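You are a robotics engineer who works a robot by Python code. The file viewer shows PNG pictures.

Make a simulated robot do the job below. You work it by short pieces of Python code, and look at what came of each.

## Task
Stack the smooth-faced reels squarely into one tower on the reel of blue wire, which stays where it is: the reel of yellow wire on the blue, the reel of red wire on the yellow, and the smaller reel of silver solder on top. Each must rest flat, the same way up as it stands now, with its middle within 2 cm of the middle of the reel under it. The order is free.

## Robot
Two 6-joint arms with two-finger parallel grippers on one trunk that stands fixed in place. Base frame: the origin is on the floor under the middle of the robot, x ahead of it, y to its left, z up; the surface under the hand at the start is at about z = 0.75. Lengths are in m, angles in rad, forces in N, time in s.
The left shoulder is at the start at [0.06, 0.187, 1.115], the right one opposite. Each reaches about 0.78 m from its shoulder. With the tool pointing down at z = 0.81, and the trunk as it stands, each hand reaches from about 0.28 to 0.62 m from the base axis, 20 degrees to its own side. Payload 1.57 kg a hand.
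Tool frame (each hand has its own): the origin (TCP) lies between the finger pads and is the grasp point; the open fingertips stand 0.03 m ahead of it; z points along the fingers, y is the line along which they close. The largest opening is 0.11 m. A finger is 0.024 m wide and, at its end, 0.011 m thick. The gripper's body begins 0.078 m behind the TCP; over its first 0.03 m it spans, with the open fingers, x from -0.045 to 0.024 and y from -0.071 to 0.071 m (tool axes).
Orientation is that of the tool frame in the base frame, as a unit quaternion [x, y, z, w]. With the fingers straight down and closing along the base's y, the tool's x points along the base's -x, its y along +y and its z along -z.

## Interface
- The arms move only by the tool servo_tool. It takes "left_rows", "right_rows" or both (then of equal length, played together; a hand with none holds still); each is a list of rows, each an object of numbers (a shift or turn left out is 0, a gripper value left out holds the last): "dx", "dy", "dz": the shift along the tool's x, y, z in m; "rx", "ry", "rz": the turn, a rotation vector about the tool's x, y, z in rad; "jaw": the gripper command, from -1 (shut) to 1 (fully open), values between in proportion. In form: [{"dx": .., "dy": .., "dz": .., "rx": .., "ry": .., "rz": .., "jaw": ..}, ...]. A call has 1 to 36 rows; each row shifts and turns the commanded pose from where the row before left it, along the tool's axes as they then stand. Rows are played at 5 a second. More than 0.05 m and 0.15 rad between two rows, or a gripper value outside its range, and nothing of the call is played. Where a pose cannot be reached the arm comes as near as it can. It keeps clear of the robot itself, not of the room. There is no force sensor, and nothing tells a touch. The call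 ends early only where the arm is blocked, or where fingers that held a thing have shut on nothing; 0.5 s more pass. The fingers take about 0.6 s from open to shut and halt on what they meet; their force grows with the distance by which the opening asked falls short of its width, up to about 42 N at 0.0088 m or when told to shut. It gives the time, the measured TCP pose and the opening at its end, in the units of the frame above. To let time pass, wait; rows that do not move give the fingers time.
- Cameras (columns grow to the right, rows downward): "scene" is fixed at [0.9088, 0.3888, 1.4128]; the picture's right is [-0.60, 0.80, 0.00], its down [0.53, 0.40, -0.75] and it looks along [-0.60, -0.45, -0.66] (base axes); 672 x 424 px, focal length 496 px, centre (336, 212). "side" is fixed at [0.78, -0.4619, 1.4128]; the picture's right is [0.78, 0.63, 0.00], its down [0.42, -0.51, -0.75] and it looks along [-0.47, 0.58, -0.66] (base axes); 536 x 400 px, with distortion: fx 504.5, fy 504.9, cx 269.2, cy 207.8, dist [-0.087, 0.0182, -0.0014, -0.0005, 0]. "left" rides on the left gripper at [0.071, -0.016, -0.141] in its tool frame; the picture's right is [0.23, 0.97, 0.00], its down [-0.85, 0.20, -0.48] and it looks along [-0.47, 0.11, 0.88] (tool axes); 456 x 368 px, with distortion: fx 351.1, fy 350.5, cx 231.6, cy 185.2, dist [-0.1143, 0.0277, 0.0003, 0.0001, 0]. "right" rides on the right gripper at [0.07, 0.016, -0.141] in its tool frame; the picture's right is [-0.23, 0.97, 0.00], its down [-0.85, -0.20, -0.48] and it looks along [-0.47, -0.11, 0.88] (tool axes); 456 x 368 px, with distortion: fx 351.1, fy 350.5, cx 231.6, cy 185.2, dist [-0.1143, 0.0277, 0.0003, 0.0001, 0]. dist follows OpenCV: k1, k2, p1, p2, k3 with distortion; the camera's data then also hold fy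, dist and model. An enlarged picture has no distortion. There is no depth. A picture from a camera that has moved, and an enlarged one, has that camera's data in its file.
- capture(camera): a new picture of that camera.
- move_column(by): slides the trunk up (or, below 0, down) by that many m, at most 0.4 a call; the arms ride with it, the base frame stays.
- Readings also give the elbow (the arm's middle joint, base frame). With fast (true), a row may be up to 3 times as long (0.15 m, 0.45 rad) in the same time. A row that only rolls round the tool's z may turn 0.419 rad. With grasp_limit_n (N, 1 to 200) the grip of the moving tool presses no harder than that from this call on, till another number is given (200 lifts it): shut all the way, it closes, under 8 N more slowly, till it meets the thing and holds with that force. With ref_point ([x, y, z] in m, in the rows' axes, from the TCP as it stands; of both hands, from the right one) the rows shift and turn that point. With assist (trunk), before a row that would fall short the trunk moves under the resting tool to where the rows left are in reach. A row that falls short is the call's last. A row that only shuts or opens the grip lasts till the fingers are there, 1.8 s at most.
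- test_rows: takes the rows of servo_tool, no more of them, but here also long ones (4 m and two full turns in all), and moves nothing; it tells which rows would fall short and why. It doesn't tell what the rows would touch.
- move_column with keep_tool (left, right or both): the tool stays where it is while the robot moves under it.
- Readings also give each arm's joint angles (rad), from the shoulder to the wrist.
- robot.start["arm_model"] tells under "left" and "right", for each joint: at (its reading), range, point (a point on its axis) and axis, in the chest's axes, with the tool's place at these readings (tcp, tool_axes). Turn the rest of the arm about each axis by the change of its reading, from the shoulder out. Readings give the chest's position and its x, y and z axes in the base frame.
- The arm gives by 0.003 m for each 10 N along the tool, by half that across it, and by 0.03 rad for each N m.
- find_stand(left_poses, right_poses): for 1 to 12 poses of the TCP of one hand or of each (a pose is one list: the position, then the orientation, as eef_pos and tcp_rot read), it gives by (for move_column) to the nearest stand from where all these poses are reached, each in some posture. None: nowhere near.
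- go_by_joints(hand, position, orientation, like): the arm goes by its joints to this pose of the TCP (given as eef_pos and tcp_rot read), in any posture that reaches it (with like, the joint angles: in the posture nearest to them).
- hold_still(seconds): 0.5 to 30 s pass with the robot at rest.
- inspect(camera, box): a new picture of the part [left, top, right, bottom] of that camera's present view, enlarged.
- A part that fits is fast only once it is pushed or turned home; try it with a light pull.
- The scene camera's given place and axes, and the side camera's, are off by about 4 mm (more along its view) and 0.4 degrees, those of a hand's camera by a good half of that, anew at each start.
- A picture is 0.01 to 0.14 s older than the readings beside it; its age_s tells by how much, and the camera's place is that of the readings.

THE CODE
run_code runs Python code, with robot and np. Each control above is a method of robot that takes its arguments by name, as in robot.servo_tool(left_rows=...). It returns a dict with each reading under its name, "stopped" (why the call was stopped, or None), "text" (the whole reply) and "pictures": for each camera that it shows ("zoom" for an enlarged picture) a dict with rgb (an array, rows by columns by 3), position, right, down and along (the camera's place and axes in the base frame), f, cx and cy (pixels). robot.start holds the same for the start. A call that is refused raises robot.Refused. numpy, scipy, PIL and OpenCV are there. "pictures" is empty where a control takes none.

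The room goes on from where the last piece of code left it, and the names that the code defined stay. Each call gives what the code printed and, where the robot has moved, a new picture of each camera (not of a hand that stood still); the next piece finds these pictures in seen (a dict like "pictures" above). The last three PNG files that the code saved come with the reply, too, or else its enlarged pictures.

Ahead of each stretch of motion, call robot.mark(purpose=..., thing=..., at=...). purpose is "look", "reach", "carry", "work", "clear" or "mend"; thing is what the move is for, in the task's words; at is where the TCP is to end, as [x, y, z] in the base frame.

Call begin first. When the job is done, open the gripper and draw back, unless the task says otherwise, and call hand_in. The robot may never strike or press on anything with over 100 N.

Request:
begin()

```text
The code runs in /workdir/runs/start0.
clock: 0.0
left_eef_pos: [0.4413, 0.2275, 0.9942]
left_tcp_rot: [0.001, 1.0, 0.0, -0.001]
left_opening: 0.1101
left_joint angles: [0.105, 0.461, 0.0, 1.731, 0.0, 0.949, -0.106]
left_elbow: [0.2168, 0.2057, 1.3563]
right_eef_pos: [0.4869, -0.1722, 0.9668]
right_tcp_rot: [0.0, 1.0, 0.0, -0.002]
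right_opening: 0.1102
right_joint angles: [-0.037, 0.646, 0.0, 1.517, 0.0, 0.977, 0.037]
right_elbow: [0.2575, -0.1776, 1.3212]
trunk travel left (down, up): [-0.643, 0.347]
chest position: [0.0015, 0.0009, 1.1155]
chest axes: [[1.0, -0.0002, -0.0016], [0.0002, 1.0, -0.0002], [0.0016, 0.0002, 1.0]]
at 0 s; pictures: scene, right, left, side
```

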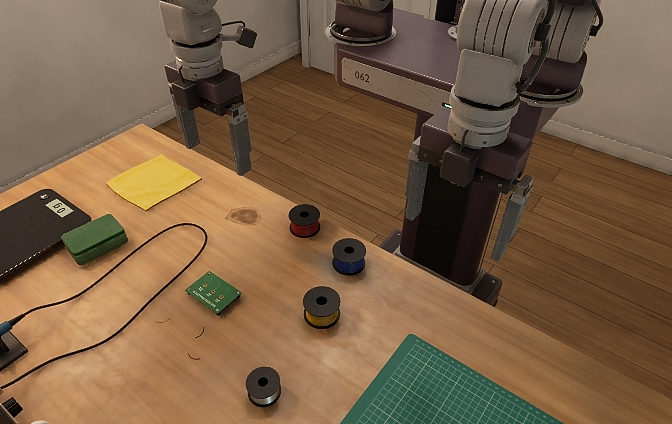

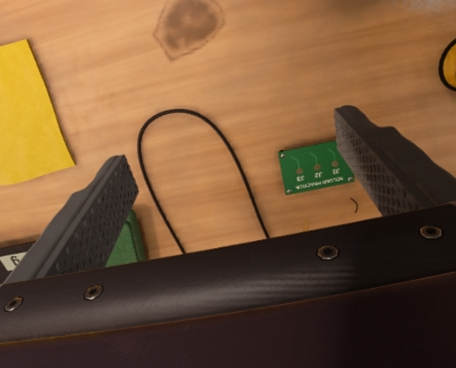

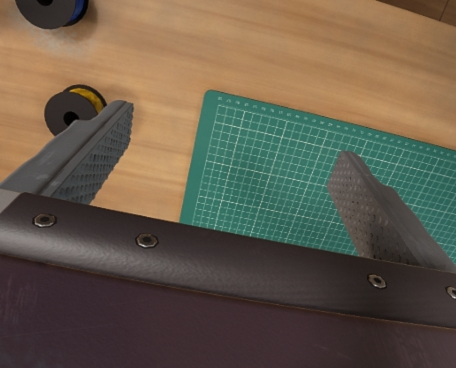

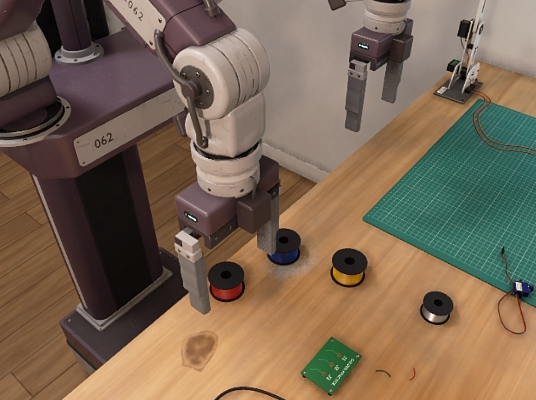

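```python
import pickle
print(robot.start.keys())
for k,v in robot.start['pictures'].items():
    print(k,{a:b for a,b in v.items() if a!='rgb'})
print(robot.start['arm_model'])
from PIL import Image
Z={}
def zoom(cam,box,name):
    r=robot.inspect(camera=cam,box=box)
    p=r['pictures']['zoom']
    Z[name]=p
    Image.fromarray(p['rgb']).save(name+'.png')
    print(name,p['rgb'].shape,{a:b for a,b in p.items() if a!='rgb'})
    return p
zoom('scene',[270,190,390,290],'sc1')
zoom('scene',[230,275,380,415],'sc2')
zoom('side',[195,210,385,320],'si1')
```

```text
dict_keys(['stopped', 'text', 'clock', 'left_eef_pos', 'left_tcp_rot', 'left_opening', 'left_joint angles', 'left_elbow', 'right_eef_pos', 'right_tcp_rot', 'right_opening', 'right_joint angles', 'right_elbow', 'trunk travel left (down, up)', 'chest position', 'chest axes', 'pictures', 'arm_model'])
scene {'position': array([0.9088, 0.3888, 1.4128]), 'right': array([-0.6017,  0.7987,  0.    ]), 'down': array([ 0.5303,  0.3995, -0.7478]), 'along': array([-0.5973, -0.4499, -0.664 ]), 'f': 496.5, 'cx': 336.0, 'cy': 212.0, 'age_s': 0.037}
right {'position': array([ 0.4158, -0.1535,  1.108 ]), 'right': array([2.283e-01, 9.735e-01, 5.000e-04]), 'down': array([ 0.8547, -0.2008,  0.4787]), 'along': array([ 0.4661, -0.1089, -0.878 ]), 'f': 351.1, 'cx': 231.6, 'cy': 185.2, 'fy': 350.5, 'dist': array([-1.143e-01,  2.770e-02,  3.000e-04,  1.000e-04,  0.000e+00]), 'model': 'radial', 'age_s': 0.043}
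left {'position': array([0.3714, 0.2117, 1.1348]), 'right': array([-0.2268,  0.9739,  0.0015]), 'down': array([0.8556, 0.1986, 0.478 ]), 'along': array([ 0.4652,  0.1097, -0.8784]), 'f': 351.1, 'cx': 231.6, 'cy': 185.2, 'fy': 350.5, 'dist': array([-1.143e-01,  2.770e-02,  3.000e-04,  1.000e-04,  0.000e+00]), 'model': 'radial', 'age_s': 0.016}
side {'position': array([ 0.78  , -0.4619,  1.4128]), 'right': array([0.7777, 0.6287, 0.    ]), 'down': array([ 0.4161, -0.5147, -0.7496]), 'along': array([-0.4713,  0.5829, -0.6619]), 'f': 504.5, 'cx': 269.2, 'cy': 207.8, 'fy': 504.9, 'dist': array([-0.087 ,  0.0182, -0.0014, -0.0005,  0.    ]), 'model': 'radial', 'age_s': 0.022}
{'left': {'at': [0.10542, 0.46007, 0.0, 1.73049, 0.0, 0.95033, -0.10559], 'range': [[-2.25147, 2.25147], [-0.31416, 2.70526], [0.0, 0.0], [0.03491, 2.56563], [-2.86234, 2.86234], [-0.95993, 2.00713], [-3.00197, 3.00197]], 'point': [[0.0583, 0.1872, -0.0995], [0.0582, 0.1872, 0.0005], [0.0959, 0.1912, 0.0773], [0.2137, 0.2037, 0.2419], [0.2981, 0.2126, 0.2225], [0.4366, 0.2273, 0.1234], [0.4368, 0.2273, 0.0534]], 'axis': [[-0.0016, -0.0002, 1.0], [-0.1053, 0.9944, 0.0], [0.0, 0.0, 0.0], [-0.1053, 0.9944, 0.0], [-0.8104, -0.0858, 0.5796], [-0.1052, 0.9944, 0.0], [-0.0023, -0.0003, 1.0]], 'slides': [False, False, False, False, False, False, False], 'tcp': [0.4372, 0.2273, -0.1196], 'tool_axes': [[-1.0, 0.0002, -0.0023], [0.0002, 1.0, 0.0003], [0.0023, 0.0003, -1.0]]}, 'right': {'at': [-0.0363, 0.6456, 0.0, 1.51739, -0.00017, 0.97808, 0.03665], 'range': [[-2.25147, 2.25147], [-0.31416, 2.70526], [0.0, 0.0], [0.03491, 2.56563], [-2.86234, 2.86234], [-0.95993, 2.00713], [-3.00197, 3.00197]], 'point': [[0.0583, -0.1875, -0.0996], [0.0582, -0.1875, 0.0004], [0.1096, -0.1857, 0.0689], [0.2563, -0.1804, 0.2088], [0.3416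, -0.1773, 0.1918], [0.4835, -0.1721, 0.0966], [0.4836, -0.1721, 0.0266]], 'axis': [[0.0016, 0.0002, -1.0], [-0.0363, 0.9993, 0.0001], [0.0, 0.0, 0.0], [-0.0363, 0.9993, 0.0001], [0.8301, 0.0302, -0.5568], [-0.0364, 0.9993, 0.0], [0.0023, 0.0001, -1.0]], 'slides': [False, False, False, False, False, False, False], 'tcp': [0.484, -0.1721, -0.1464], 'tool_axes': [[-1.0, 0.0002, -0.0023], [0.0002, 1.0, 0.0001], [0.0023, 0.0001, -1.0]]}}
sc1 (424, 672, 3) {'position': array([0.9088, 0.3888, 1.4128]), 'right': array([-0.6017,  0.7987,  0.    ]), 'down': array([ 0.5303,  0.3995, -0.7478]), 'along': array([-0.5973, -0.4499, -0.664 ]), 'f': 2105.4, 'cx': 361.4, 'cy': 93.3, 'age_s': 0.037}
sc2 (424, 672, 3) {'position': array([0.9088, 0.3888, 1.4128]), 'right': array([-0.6017,  0.7987,  0.    ]), 'down': array([ 0.5303,  0.3995, -0.7478]), 'along': array([-0.5973, -0.4499, -0.664 ]), 'f': 1503.8, 'cx': 429.9, 'cy': -190.8, 'age_s': 0.037}
si1 (396, 536, 3) {'position': array([ 0.78  , -0.4619,  1.4128]), 'right': array([0.7777, 0.6287, 0.    ]), 'down': array([ 0.4161, -0.5147, -0.7496]), 'along': array([-0.4713,  0.5829, -0.6619]), 'f': 1410.7, 'cx': 208.8, 'cy': 36.2, 'age_s': 0.022}
at 0 s; pictures: sc1.png, sc2.png, si1.png
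```

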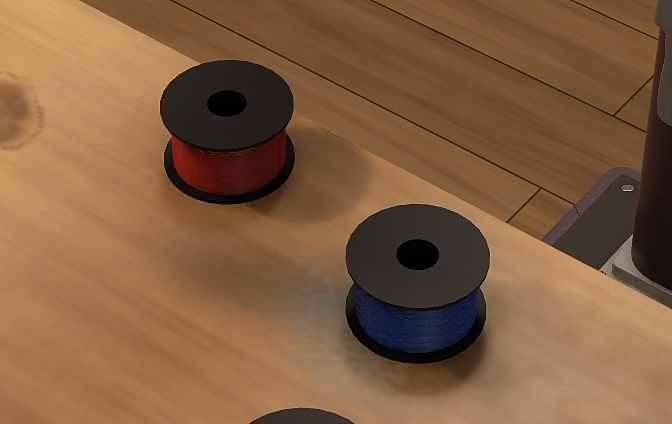

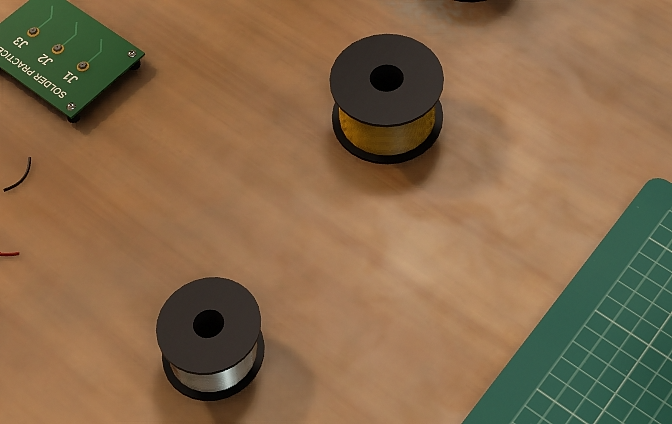

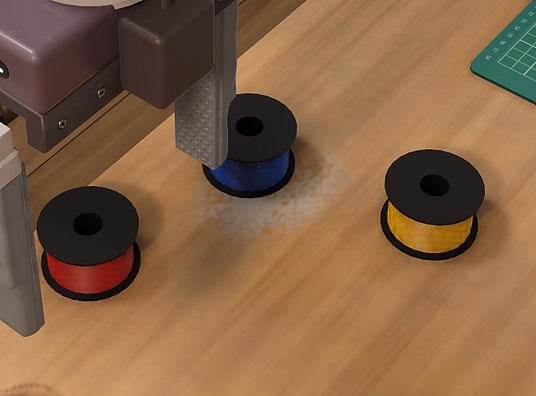

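```python
cs={'red':(304,221),'blue':(349,257),'yellow':(322,307),'silver':(264,386)}
ci={'red':(227,282),'blue':(283,247),'yellow':(349,268),'silver':(436,308)}
ims=[]
for n,(u,v) in cs.items():
    p=zoom('scene',[u-56,v-35,u+56,v+35],'sc_'+n)
for n,(u,v) in ci.items():
    p=zoom('side',[u-45,v-33,u+45,v+33],'si_'+n)
Image.fromarray(np.vstack([np.hstack([Z['sc_red']['rgb'],Z['sc_blue']['rgb']]),np.hstack([Z['sc_yellow']['rgb'],Z['sc_silver']['rgb']])])).save('a.png')
def pad(a):
    o=np.zeros((410,540,3),np.uint8);o[:a.shape[0],:a.shape[1]]=a;return o
Image.fromarray(np.vstack([np.hstack([pad(Z['si_red']['rgb']),pad(Z['si_blue']['rgb'])]),np.hstack([pad(Z['si_yellow']['rgb']),pad(Z['si_silver']['rgb'])])])).save('b.png')
zoom('left',[0,0,180,150],'l1')
```

```text
sc_red (424, 672, 3) {'position': array([0.9088, 0.3888, 1.4128]), 'right': array([-0.6017,  0.7987,  0.    ]), 'down': array([ 0.5303,  0.3995, -0.7478]), 'along': array([-0.5973, -0.4499, -0.664 ]), 'f': 2979.3, 'cx': 528.0, 'cy': 158.0, 'age_s': 0.037}
sc_blue (424, 672, 3) {'position': array([0.9088, 0.3888, 1.4128]), 'right': array([-0.6017,  0.7987,  0.    ]), 'down': array([ 0.5303,  0.3995, -0.7478]), 'along': array([-0.5973, -0.4499, -0.664 ]), 'f': 2979.3, 'cx': 258.0, 'cy': -58.0, 'age_s': 0.037}
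sc_yellow (424, 672, 3) {'position': array([0.9088, 0.3888, 1.4128]), 'right': array([-0.6017,  0.7987,  0.    ]), 'down': array([ 0.5303,  0.3995, -0.7478]), 'along': array([-0.5973, -0.4499, -0.664 ]), 'f': 2979.3, 'cx': 420.0, 'cy': -358.0, 'age_s': 0.037}
sc_silver (424, 672, 3) {'position': array([0.9088, 0.3888, 1.4128]), 'right': array([-0.6017,  0.7987,  0.    ]), 'down': array([ 0.5303,  0.3995, -0.7478]), 'along': array([-0.5973, -0.4499, -0.664 ]), 'f': 2979.3, 'cx': 768.0, 'cy': -832.0, 'age_s': 0.037}
si_red (396, 536, 3) {'position': array([ 0.78  , -0.4619,  1.4128]), 'right': array([0.7777, 0.6287, 0.    ]), 'down': array([ 0.4161, -0.5147, -0.7496]), 'along': array([-0.4713,  0.5829, -0.6619]), 'f': 2984.6, 'cx': 519.4, 'cy': -243.5, 'age_s': 0.022}
si_blue (396, 536, 3) {'position': array([ 0.78  , -0.4619,  1.4128]), 'right': array([0.7777, 0.6287, 0.    ]), 'down': array([ 0.4161, -0.5147, -0.7496]), 'along': array([-0.4713,  0.5829, -0.6619]), 'f': 2996.2, 'cx': 185.7, 'cy': -35.8, 'age_s': 0.022}
si_yellow (396, 536, 3) {'position': array([ 0.78  , -0.4619,  1.4128]), 'right': array([0.7777, 0.6287, 0.    ]), 'down': array([ 0.4161, -0.5147, -0.7496]), 'along': array([-0.4713,  0.5829, -0.6619]), 'f': 2967.5, 'cx': -205.2, 'cy': -158.7, 'age_s': 0.022}
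si_silver (396, 536, 3) {'position': array([ 0.78  , -0.4619,  1.4128]), 'right': array([0.7777, 0.6287, 0.    ]), 'down': array([ 0.4161, -0.5147, -0.7496]), 'along': array([-0.4713,  0.5829, -0.6619]), 'f': 2876.5, 'cx': -699.5, 'cy': -383.8, 'age_s': 0.022}
l1 (373, 456, 3) {'position': array([0.3714, 0.2117, 1.1348]), 'right': array([-0.2268,  0.9739,  0.0015]), 'down': array([0.8556, 0.1986, 0.478 ]), 'along': array([ 0.4652,  0.1097, -0.8784]), 'f': 789.5, 'cx': 567.2, 'cy': 452.1, 'age_s': 0.016}
at 0 s; pictures: a.png, b.png, l1.png
```

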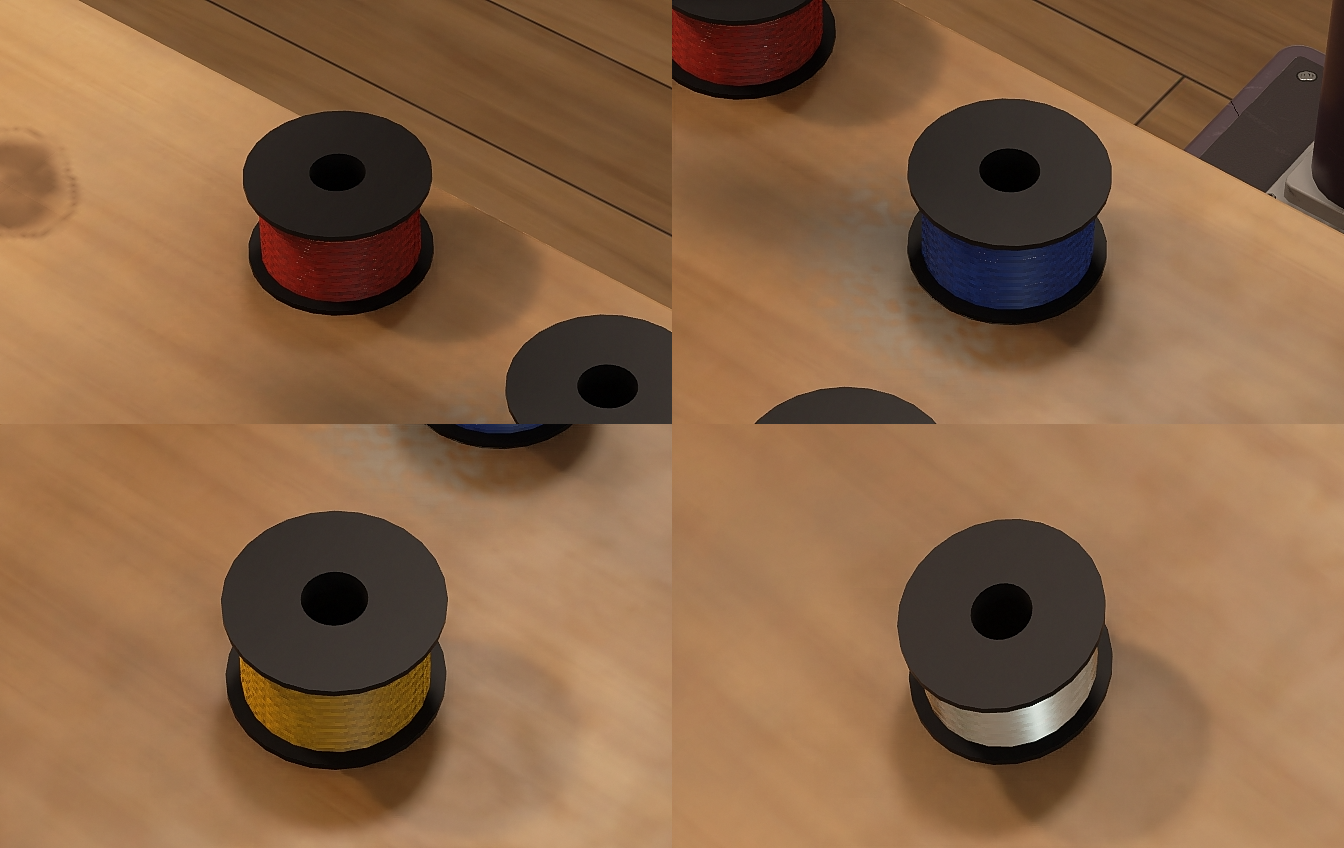

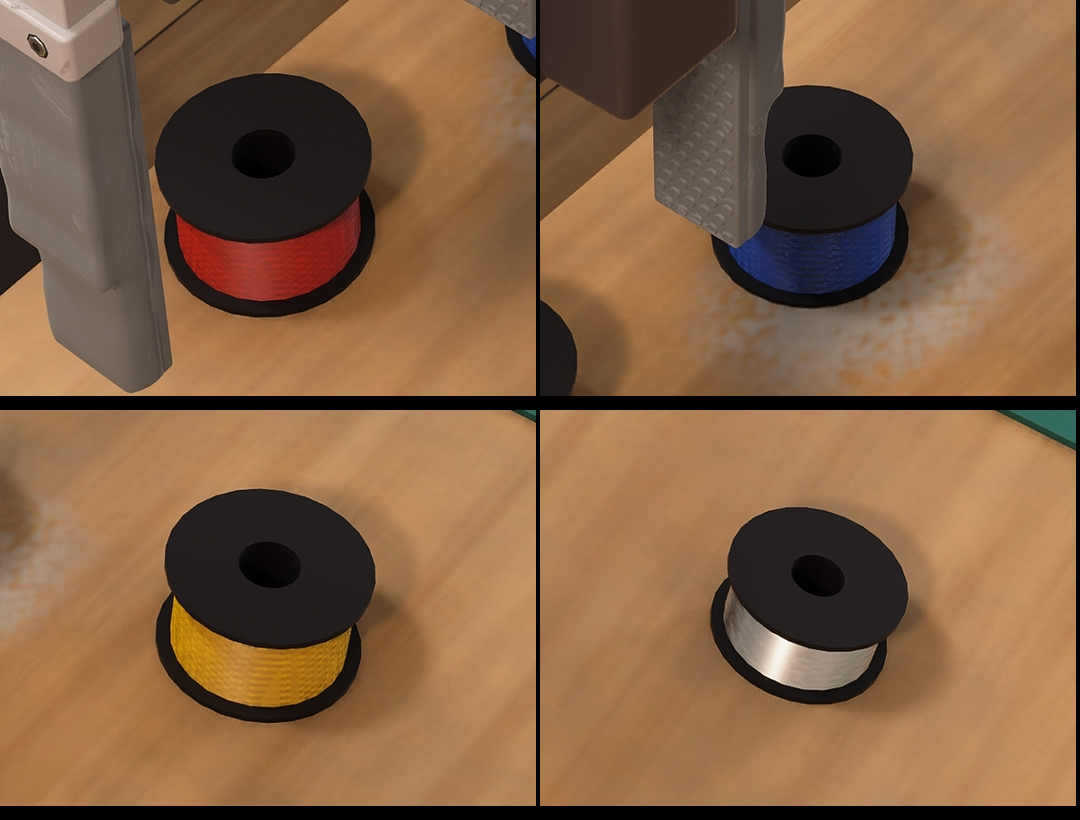

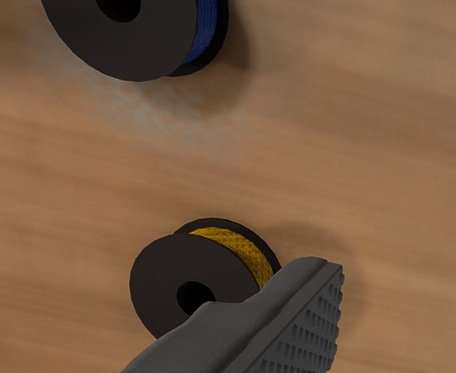

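```python
import cv2
from scipy.spatial.transform import Rotation as Rot
def ray(p,u,v):
    if 'dist' in p and p['dist'] is not None:
        K=np.array([[p['f'],0,p['cx']],[0,p.get('fy',p['f']),p['cy']],[0,0,1]])
        x,y=cv2.undistortPoints(np.array([[[u,v]]],float),K,np.array(p['dist']))[0,0]
    else:
        x=(u-p['cx'])/p['f'];y=(v-p['cy'])/p.get('fy',p['f'])
    d=p['right']*x+p['down']*y+p['along']
    return np.array(p['position']),d/np.linalg.norm(d)
def proj(p,P):
    P=np.atleast_2d(P)-p['position']
    x=P@p['right']/(P@p['along']);y=P@p['down']/(P@p['along'])
    if 'dist' in p:
        k1,k2,p1,p2,k3=p['dist'];r2=x*x+y*y;s=1+k1*r2+k2*r2*r2
        x,y=x*s+2*p1*x*y+p2*(r2+2*x*x),y*s+p1*(r2+2*y*y)+2*p2*x*y
    return np.c_[p['cx']+p['f']*x,p['cy']+p.get('fy',p['f'])*y]
def tri(rs):
    A=sum(np.eye(3)-np.outer(d,d) for o,d in rs);b=sum((np.eye(3)-np.outer(d,d))@o for o,d in rs)
    P=np.linalg.solve(A,b)
    return P,[np.linalg.norm(np.cross(P-o,d)) for o,d in rs]
def onz(p,u,v,z):
    o,d=ray(p,u,v);return o+d*(z-o[2])/d[2]
h1={'red':(337,172.5),'blue':(337.5,170),'yellow':(334.5,598.5-424),'silver':(1001.5-672,611.5-424)}
h2={'red':(263,153.5),'blue':(812-540,155.5),'yellow':(270,564.5-410),'silver':(818-540,575.5-410)}
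T={}
for n in h1:
    P,e=tri([ray(Z['sc_'+n],*h1[n]),ray(Z['si_'+n],*h2[n])]);T[n]=P
    print(n,P.round(4),np.round(e,4))
print(onz(Z['l1'],196,298,T['yellow'][2]),onz(Z['l1'],118,3,T['blue'][2]))
# radius
ex={'red':(243,432.5,315),'blue':(907-672,1112-672,324),'yellow':(221.5,448,769-424),'silver':(897.5-672,1106-672,765-424)}
ex2={'red':(155,372,316.5),'yellow':(165,376,722-410),'silver':(727-540,908-540,703-410)}
from scipy.optimize import least_squares
th=np.linspace(0,2*np.pi,200)
def circ(P,r): return np.c_[P[0]+r*np.cos(th),P[1]+r*np.sin(th),P[2]+0*th]
for pre,E,H in(('sc_',ex,h1),('si_',ex2,h2)):
  for n in E:
    p=Z[pre+n];P=onz(p,*H[n],T[n][2])
    def f(x):
        a=proj(p,circ(P,x[0]));b=proj(p,circ(P-[0,0,x[1]],x[0]))
        return [a[:,0].max()-a[:,0].min()-(E[n][1]-E[n][0]),b[:,1].max()-E[n][2]]
    s=least_squares(f,[.03,.03]);print(pre,n,P.round(4),s.x.round(4),(P[2]-s.x[1]).round(4))
```

```text
red [ 0.3828 -0.0821  0.7835] [0.0014 0.0014]
blue [0.4071 0.0411 0.7833] [0.0014 0.0014]
yellow [0.5242 0.0719 0.7833] [0.0014 0.0014]
silver [0.6805 0.0904 0.7754] [0.0015 0.0015]
[0.51771852 0.07183997 0.78334442] [0.40423383 0.04152168 0.78333591]
sc_ red [ 0.3846 -0.0817  0.7835] [0.0299 0.0336] 0.7499
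sc_ blue [0.4089 0.0414 0.7833] [0.03   0.0336] 0.7497
sc_ yellow [0.5259 0.072  0.7833] [0.03   0.0337] 0.7496
sc_ silver [0.682  0.0903 0.7754] [0.0241 0.0259] 0.7495
si_ red [ 0.3811 -0.0815  0.7835] [0.03   0.0337] 0.7498
si_ yellow [0.5227 0.0726 0.7833] [0.03   0.0336] 0.7497
si_ silver [0.679  0.0909 0.7754] [0.0241 0.025 ] 0.7504
at 0 s; pictures: none, as the robot has not moved
```

```python
from scipy.spatial.transform import Slerp
R0=Rot.from_quat([0,1,0,0])
def ori(yaw=0,tilt=0):
    return Rot.from_euler('z',yaw,degrees=True)*Rot.from_euler('y',-tilt,degrees=True)*R0
print(ori(0,30).apply([0,0,1]))
state=dict(robot.start)
def pose(h): return np.array(state[h+'_eef_pos']),Rot.from_quat(state[h+'_tcp_rot'])
def jaw(w): return float(np.clip(2*w/0.11-1,-1,1))
def rounded(pts,rad):
    pts=[np.array(p,float) for p in pts];out=[pts[0]]
    for i in range(1,len(pts)-1):
        a,b,c=pts[i-1:i+2];la=np.linalg.norm(a-b);lc=np.linalg.norm(c-b)
        r=rad[i-1] if hasattr(rad,'__len__') else rad
        ra=min(r,la*(1 if i==1 else .5));rc=min(r,lc*(1 if i==len(pts)-2 else .5))
        A=b+(a-b)/la*ra;C=b+(c-b)/lc*rc
        for t in np.linspace(0,1,25): out.append((1-t)**2*A+2*t*(1-t)*b+t*t*C)
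    out.append(pts[-1]);out=np.array(out)
    s=np.r_[0,np.cumsum(np.linalg.norm(np.diff(out,axis=0),axis=1))]
    return out,s
def plan(p0,r0,pts,r1,step=0.035,rad=0.05,j0=None,j1=None,jspan=(0,1),rspan=(0,1),n=None):
    P,s=rounded([p0]+list(pts),rad);L=s[-1]
    ang=(r0.inv()*r1).magnitude()
    if n is None: n=int(np.ceil(max(1.5*L/step,1.5*1.3*ang/0.13/(rspan[1]-rspan[0]),3)))
    sl=Slerp([0,1],Rot.concatenate([r0,r1]))
    rows=[];p,r=np.array(p0),r0;tr=[]
    for i in range(1,n+1):
        t=i/n;u=3*t*t-2*t**3
        q=np.array([np.interp(u*L,s,P[:,k]) for k in range(3)])
        w=float(np.clip((u-rspan[0])/(rspan[1]-rspan[0]),0,1))
        rq=sl(w)
        d=r.inv().apply(q-p);rv=(r.inv()*rq).as_rotvec()
        row=dict(zip(['dx','dy','dz','rx','ry','rz'],map(float,np.r_[d,rv])))
        if j1 is not None:
            w=np.clip((u-jspan[0])/(jspan[1]-jspan[0]),0,1);row['jaw']=jaw(j0+(j1-j0)*w)
        rows.append(row);p,r=q,rq;tr.append(q)
    return rows,np.array(tr)
def run(h,rows,**k):
    r=robot.servo_tool(**{h+'_rows':rows},**k)
    state.update({a:b for a,b in r.items() if a!='pictures'})
    p,q=pose(h)
    print(h,'stopped',r['stopped'],'t',r['clock'],p,'z-axis',q.apply([0,0,1]).round(4),'y-axis',q.apply([0,1,0]).round(4),'open',r[h+'_opening'],r[h+'_joint angles'],r['chest position'])
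    return r
def test(h,seq):
    p,r=pose(h);rows=[]
    for q,rq in seq:
        q=np.array(q);d=r.inv().apply(q-p);rv=(r.inv()*rq).as_rotvec()
        rows.append(dict(zip(['dx','dy','dz','rx','ry','rz'],map(float,np.r_[d,rv]))));p,r=q,rq
    print(robot.test_rows(**{h+'_rows':rows})['text'])
test('right',[([.382,-.082,.86],ori()),([.382,-.082,.785],ori()),([.382,-.082,.89],ori()),([.406,.041,.89],ori()),([.406,.041,.852],ori()),([.406,.041,.93],ori())])
for t in (20,25,28,30,35):
    print(t)
    o=ori(-9,t);c=np.array([.68,.0904,.775])-o.apply([0,0,.013])
    test('left',[([.522,.072,.86],ori()),([.522,.072,.785],ori()),([.522,.072,.85],ori()),([.406,.041,.85],ori()),([.406,.041,.818],ori()),([.406,.041,.89],ori()),(c+[-.03,0,.07],o),(c,o),(c+[-0.02,0,.12],o),([.40,.041,.92],o),([.40,.041,.886],o),([.39,.045,.96],o)])
```

```text
[ 0.5        0.        -0.8660254]
every row is in reach
20
left hand would fall short: row 8 (row 8: the arm is stretched; short by 0.008 m and 0.0 rad; another posture of the arm reaches the last pose; with assist the robot looks for a place from which the rows are in reach)
25
every row is in reach
28
every row is in reach
30
every row is in reach
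35
left hand would fall short: row 10, 11 (row 10: the arm can't take that pose from this posture; short by 0.189 m and 0.0 rad; another posture of the arm reaches the last pose; with assist the robot looks for a place from which the rows are in reach)
at 0 s; pictures: scene, side
```

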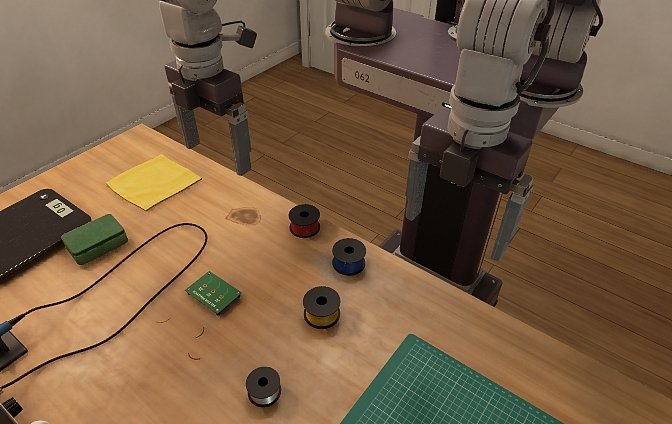

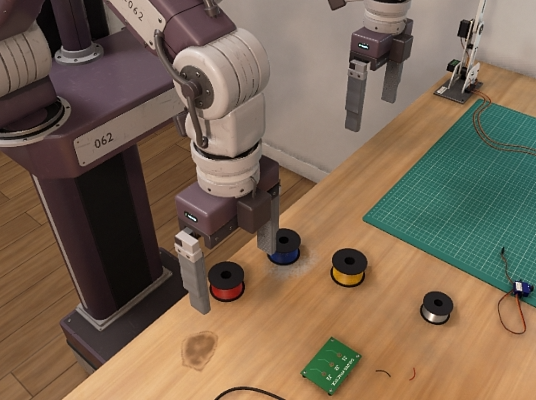

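```python
robot.mark(purpose='reach',thing='reel of yellow wire',at=[0.522,0.072,0.785])
p,r=pose('left')
rows,tr=plan(p,r,[[.522,.072,.89],[.522,.072,.84]],ori(),rad=0.06,j0=.11,j1=.09,step=0.04)
print(len(rows))
res=run('left',rows)
print(res['text'])
pl=robot.capture(camera='left')['pictures']['left']
u,v=proj(pl,T['yellow'])[0];print(u,v)
zoom('left',[int(u-90),int(v-72),int(u+90),int(v+72)],'l2')
```

```text
10
left stopped None t 3.0 [0.5202 0.0733 0.8414] z-axis [-0.     0.002 -1.   ] y-axis [-0.002  1.     0.002] open 0.091 [-0.244, 1.044, 0.0, 1.267, -0.002, 0.827, 0.25] [0.0027, -0.0008, 1.1159]
clock: 3.0
left_eef_pos: [0.5202, 0.0733, 0.8414]
left_tcp_rot: [-0.001, 1.0, 0.001, 0.0]
left_opening: 0.091
left_joint angles: [-0.244, 1.044, 0.0, 1.267, -0.002, 0.827, 0.25]
left_elbow: [0.3181, 0.1244, 1.2322]
right_eef_pos: [0.4878, -0.1729, 0.9675]
right_tcp_rot: [0.0, 1.0, 0.0, -0.002]
right_opening: 0.1102
right_joint angles: [-0.035, 0.646, 0.0, 1.517, 0.0, 0.981, 0.035]
right_elbow: [0.2575, -0.1776, 1.3212]
left joints allow a turn about the tool's z of: [3.142, -2.618]
trunk travel left (down, up): [-0.643, 0.347]
chest position: [0.0027, -0.0008, 1.1159]
chest axes: [[1.0, 0.0, -0.002], [0.0, 1.0, 0.0003], [0.002, -0.0003, 1.0]]
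226.1396242414162 138.02060874414263
l2 (373, 456, 3) {'position': array([0.4499, 0.0573, 0.981 ]), 'right': array([-0.2303,  0.9731,  0.0017]), 'down': array([0.8542, 0.2013, 0.4793]), 'along': array([ 0.4661,  0.1118, -0.8776]), 'f': 871.1, 'cx': 242.4, 'cy': 306.6, 'age_s': 0.022}
at 3 s; pictures: scene, left, side, l2.png
```

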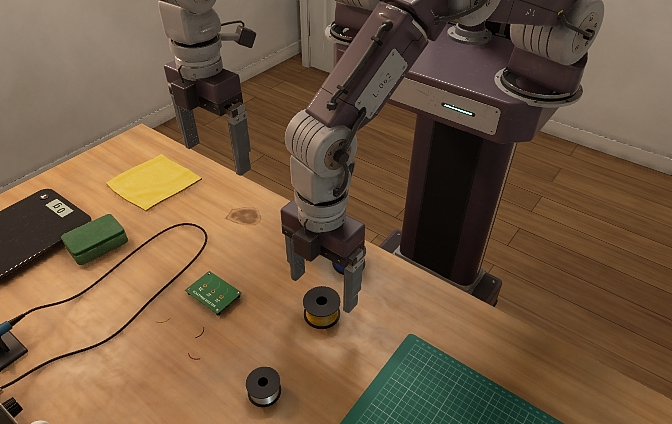

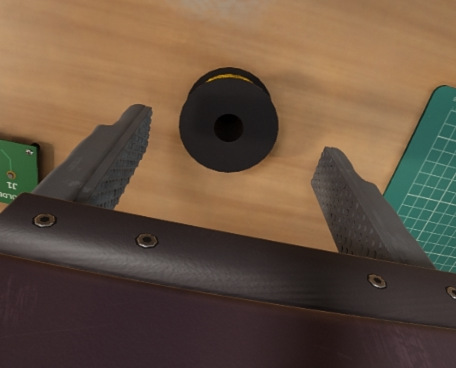

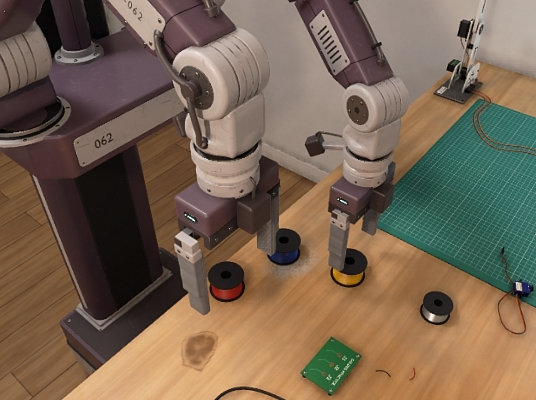

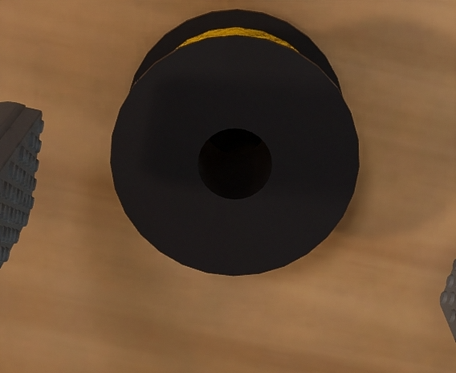

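```python
print(onz(Z['l2'],235,164,.7835))
print(np.linalg.norm(onz(Z['l2'],110,158,.7835)-onz(Z['l2'],359.5,158,.7835)))
def overlay(p,h,name,extra=[]):
    im=p['rgb'].copy();P,r=pose(h);w=state[h+'_opening']
    for s in(-1,1):
        c=np.array([[-.012,s*w/2,.03],[.012,s*w/2,.03],[.012,s*(w/2+.011),.03],[-.012,s*(w/2+.011),.03]])
        uv=proj(p,P+r.apply(c));cv2.polylines(im,[np.round(uv*8).astype(np.int32)],True,(0,255,0),1,cv2.LINE_AA,3)
        for x in(-.012,.012):
            uv=proj(p,P+r.apply([[x,s*w/2,.03],[x,s*w/2,-.02]]));cv2.polylines(im,[np.round(uv*8).astype(np.int32)],False,(0,255,255),1,cv2.LINE_AA,3)
    for e in extra:
        cv2.polylines(im,[np.round(proj(p,e)*8).astype(np.int32)],False,(255,0,255),1,cv2.LINE_AA,3)
    Image.fromarray(im).resize((im.shape[1]*2,im.shape[0]*2),Image.LANCZOS).save(name+'.png')
def zoomat(cam,P,hw,name):
    p=robot.capture(camera=cam)['pictures'][cam];u,v=proj(p,P)[0];H,W=p['rgb'].shape[:2];hh=hw*H/W
    r=robot.inspect(camera=cam,box=[int(max(0,u-hw)),int(max(0,v-hh)),int(min(W,u+hw)),int(min(H,v+hh))])
    Z[name]=r['pictures']['zoom'];Image.fromarray(Z[name]['rgb']).save(name+'.png');return Z[name]
P,r=pose('left')
overlay(zoomat('scene',P-[0,0,.03],70,'s'),'left','s')
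overlay(zoomat('side',P-[0,0,.03],60,'t'),'left','t')
overlay(pl,'left','u')
```

```text
[0.51770215 0.07188005 0.7835    ]
0.058961163566072894
at 3 s; pictures: s.png, t.png, u.png
```

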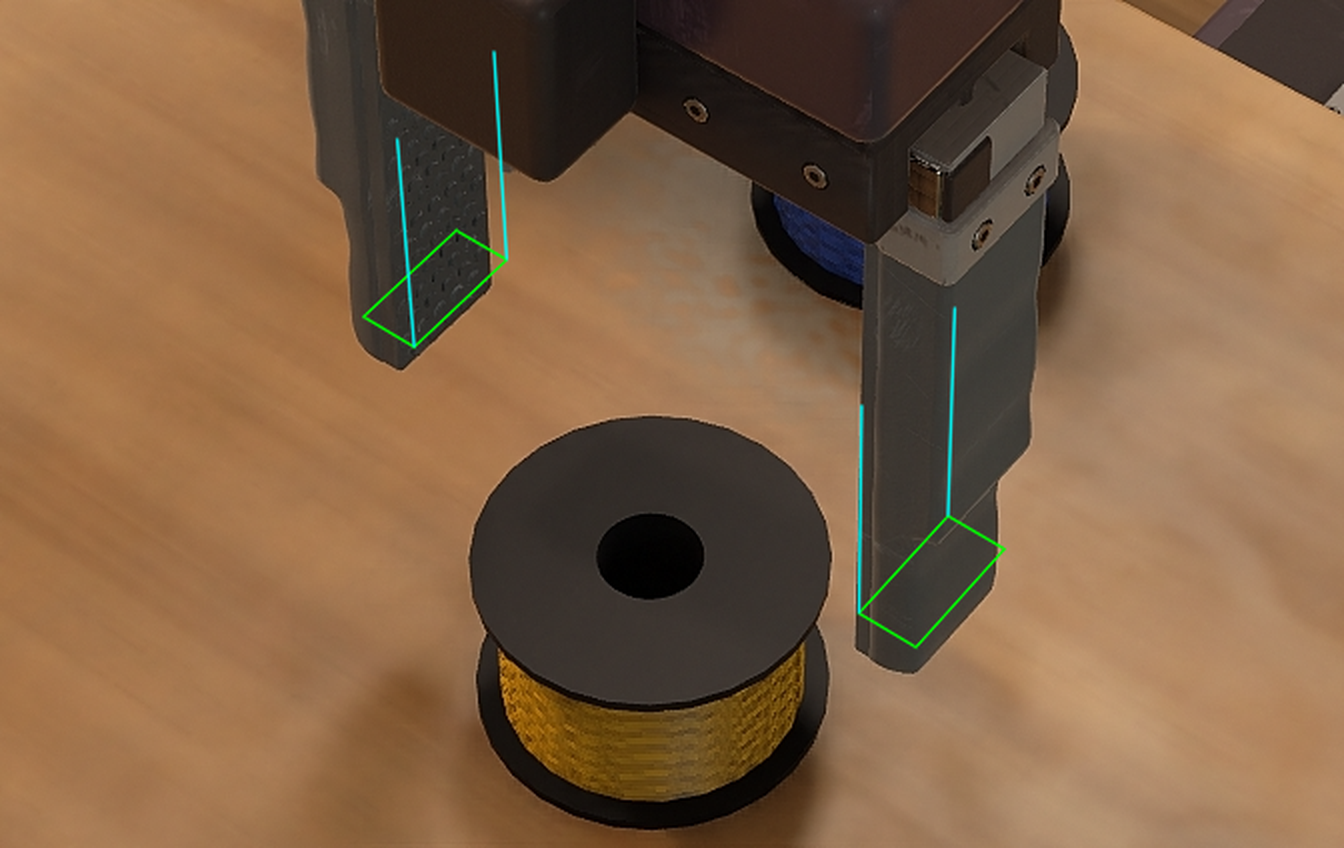

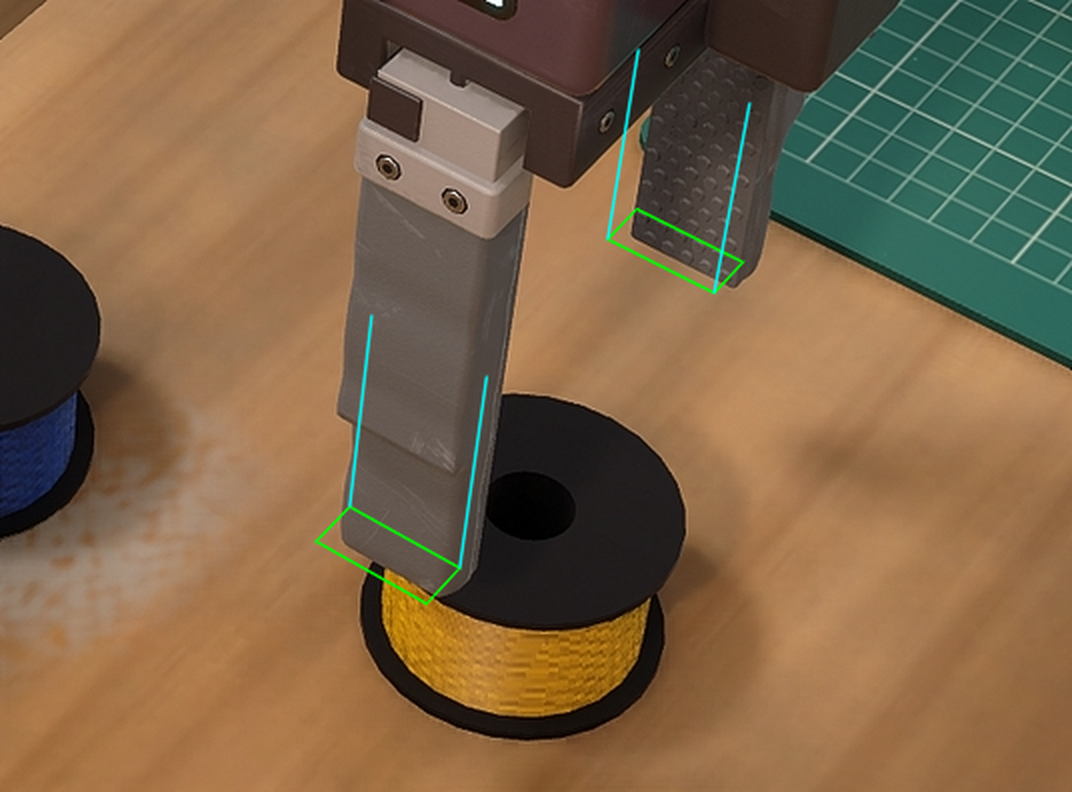

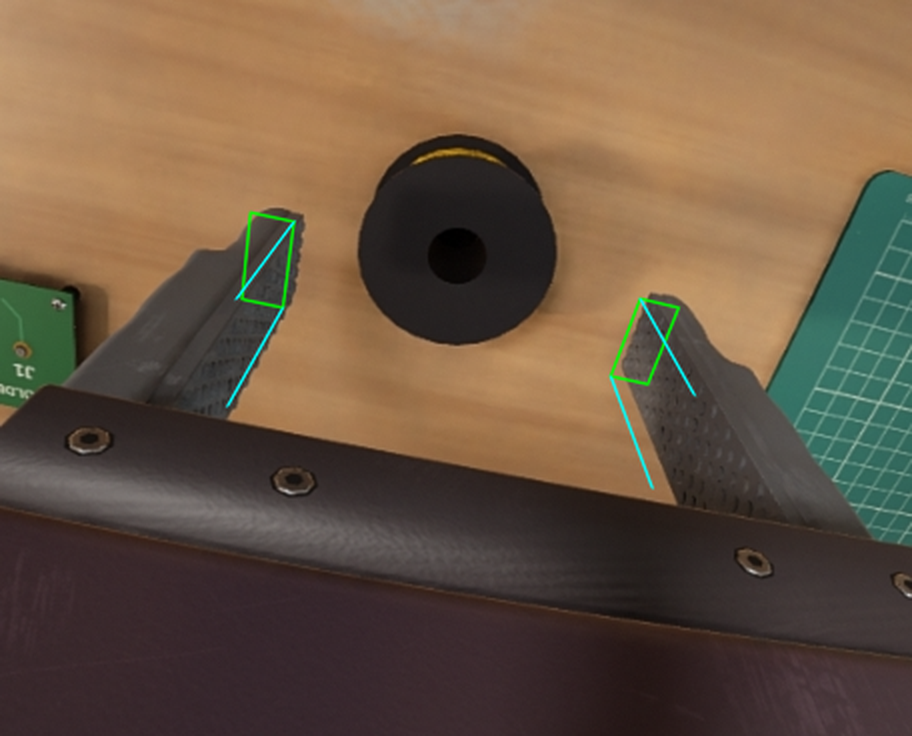

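```python
off={'scene':np.array([-1.05,2.9])/496.5,'side':np.array([2.2,-.35])/504.5,'left':np.array([4,-2])/351.}
def fix(p,c):
    q=dict(p);q['cx']=p['cx']+off[c][0]*p['f'];q['cy']=p['cy']+off[c][1]*p['f'];return q
T2={}
for n in h1:
    P,e=tri([ray(fix(Z['sc_'+n],'scene'),*h1[n]),ray(fix(Z['si_'+n],'side'),*h2[n])]);T2[n]=P
    print(n,P.round(4),np.round(e,4))
print(onz(fix(Z['l2'],'left'),235,164,.7835))
```

```text
red [ 0.3786 -0.0845  0.7844] [0.0007 0.0007]
blue [0.4027 0.0389 0.7835] [0.0004 0.0004]
yellow [0.5202 0.0697 0.7832] [0. 0.]
silver [0.6771 0.0883 0.775 ] [0.0006 0.0006]
[0.519447   0.06986184 0.7835    ]
at 3 s; pictures: none, as the robot has not moved
```

```python
robot.mark(purpose='reach',thing='reel of yellow wire',at=[0.520,0.070,0.785])
p,r=pose('left')
rows,tr=plan(p,r,[[.520,.070,.785]],ori(),step=0.022)
res=run('left',rows+[{'jaw':-1}],grasp_limit_n=20)
P,r=pose('left')
zoomat('scene',P,60,'s');zoomat('side',P,50,'t')
```

```text
left stopped None t 6.5 [0.518  0.0677 0.7842] z-axis [ 0.002  0.002 -1.   ] y-axis [-0.002  1.     0.002] open 0.0579 [-0.257, 1.187, 0.0, 1.215, -0.005, 0.737, 0.262] [0.0027, -0.0007, 1.1159]
at 7 s; pictures: scene, left, side, s.png, t.png
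```

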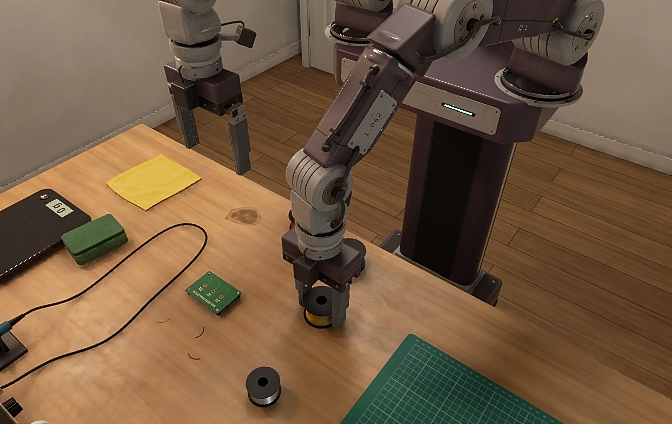

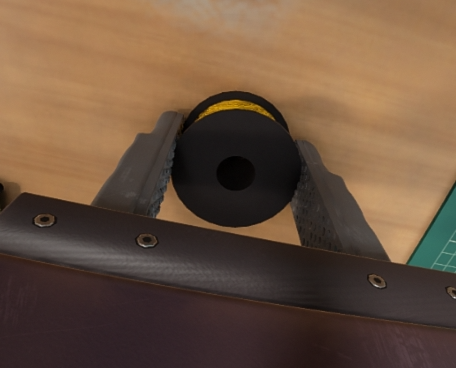

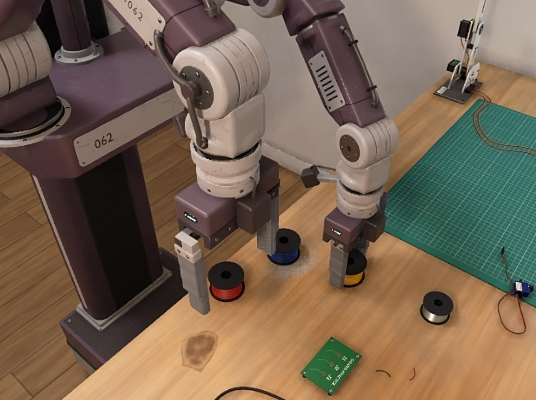

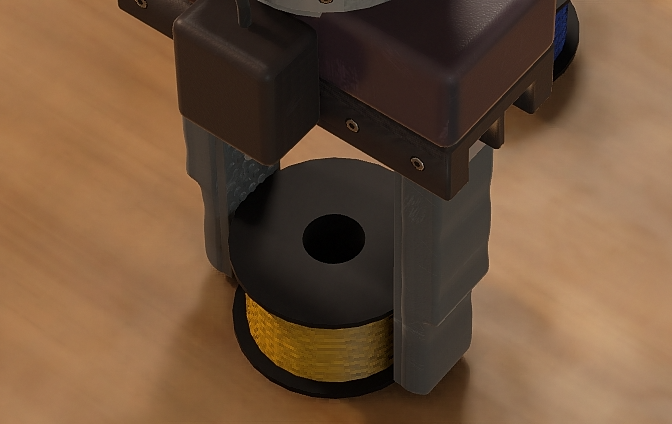

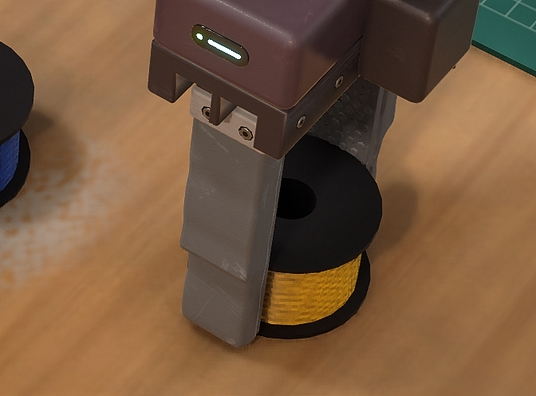

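```python
p,r=pose('left')
a=onz(fix(Z['s'],'scene'),334,238.5,.7835);b=onz(fix(seen['left'],'left'),235.5,173.5,.7835)
print(a-p,b-p)
dY=(a+b)/2-p
B=np.array([.4027,.0392]);H=.0337
tgt=np.r_[B-dY[:2],p[2]+H]
robot.mark(purpose='carry',thing='reel of yellow wire',at=tgt.round(4).tolist())
rows,tr=plan(p,r,[[p[0],p[1],.85],[tgt[0],tgt[1],.85],tgt+[0,0,.009]],r,step=0.028,rad=[.04,.025])
print(tr.round(3))
res=run('left',rows)
P,r=pose('left')
zoomat('scene',P-[0,0,.025],60,'s');zoomat('side',P-[0,0,.025],50,'t');print(tgt)
```

```text
[ 0.00167495  0.00137055 -0.0007    ] [-0.00011934  0.00067782 -0.0007    ]
[[0.518 0.068 0.789]
 [0.518 0.068 0.803]
 [0.517 0.067 0.824]
 [0.503 0.064 0.844]
 [0.478 0.057 0.85 ]
 [0.451 0.051 0.85 ]
 [0.427 0.045 0.85 ]
 [0.408 0.04  0.844]
 [0.402 0.038 0.832]
 [0.402 0.038 0.827]]
left stopped None t 8.9 [0.4051 0.0401 0.8277] z-axis [ 0.    -0.004 -1.   ] y-axis [-0.002  1.    -0.004] open 0.0577 [-0.403, 0.829, 0.0, 1.864, 0.005, 0.445, 0.4] [0.0024, -0.0009, 1.1159]
[0.40192219 0.03817581 0.8179    ]
at 9 s; pictures: scene, left, side, s.png, t.png
```

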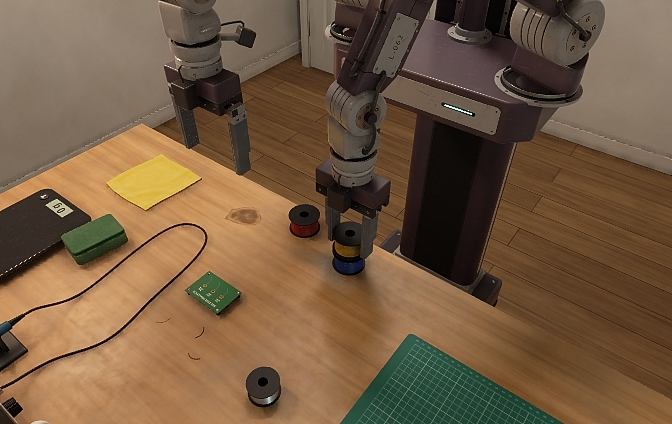

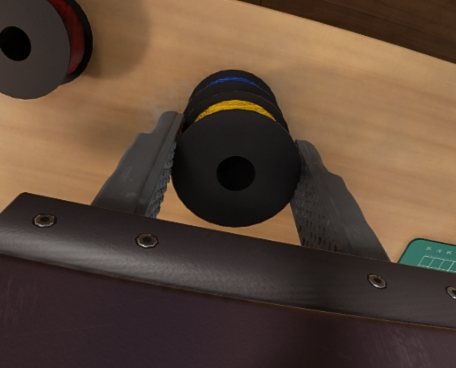

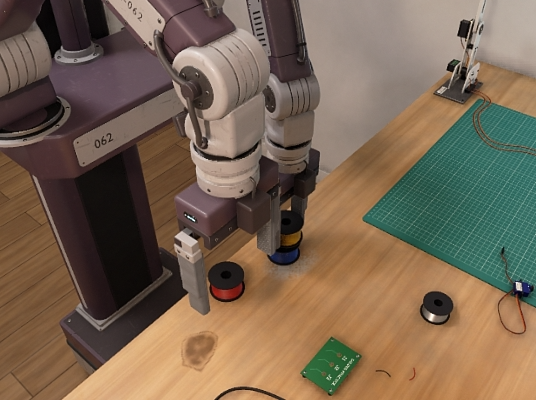

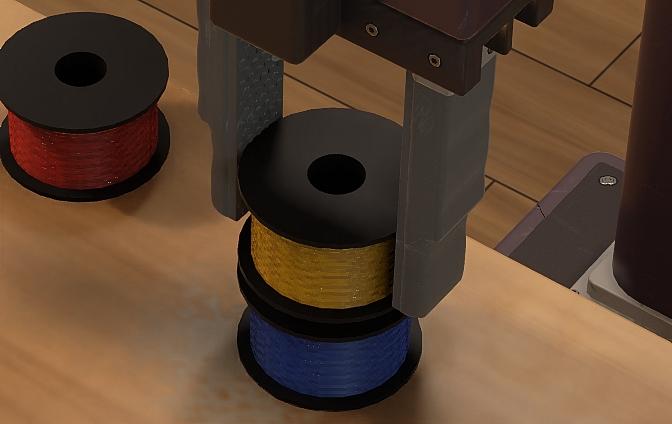

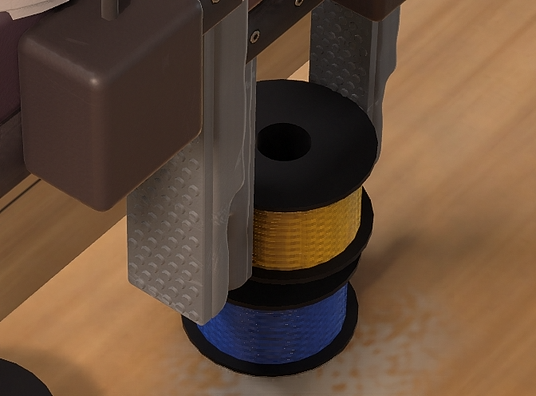

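```python
P,e=tri([ray(fix(Z['s'],'scene'),336.5,173.5),ray(fix(Z['t'],'side'),284,142)]);print(P,e,P-pose('left')[0])
print(onz(fix(seen['left'],'left'),235.5,173.5,P[2]), onz(fix(seen['left'],'left'),15,43,.7835))
```

```text
[0.40497906 0.04117085 0.82762964] [np.float64(0.000597557233829739), np.float64(0.0005975572338297766)] [-1.20940603e-04  1.07085008e-03 -7.03567131e-05]
[0.40425768 0.04089582 0.82762964] [ 0.37791025 -0.083065    0.7835    ]
at 9 s; pictures: none, as the robot has not moved
```

```python
p,r=pose('left')
rows,tr=plan(p,r,[p+[-.002,-.0018,-.005],p+[-.002,-.0018,-.0102]],r,n=4,rad=.003)
res=run('left',rows)
P,r=pose('left')
zoomat('scene',P-[0,0,.025],56,'s');zoomat('side',P-[0,0,.025],45,'t')
```

```text
left stopped None t 9.9 [0.4021 0.0371 0.8177] z-axis [-0.002 -0.004 -1.   ] y-axis [-0.002  1.    -0.004] open 0.0577 [-0.41, 0.857, 0.0, 1.861, 0.007, 0.422, 0.405] [0.0023, -0.0009, 1.116]
at 10 s; pictures: scene, left, side, s.png, t.png
```

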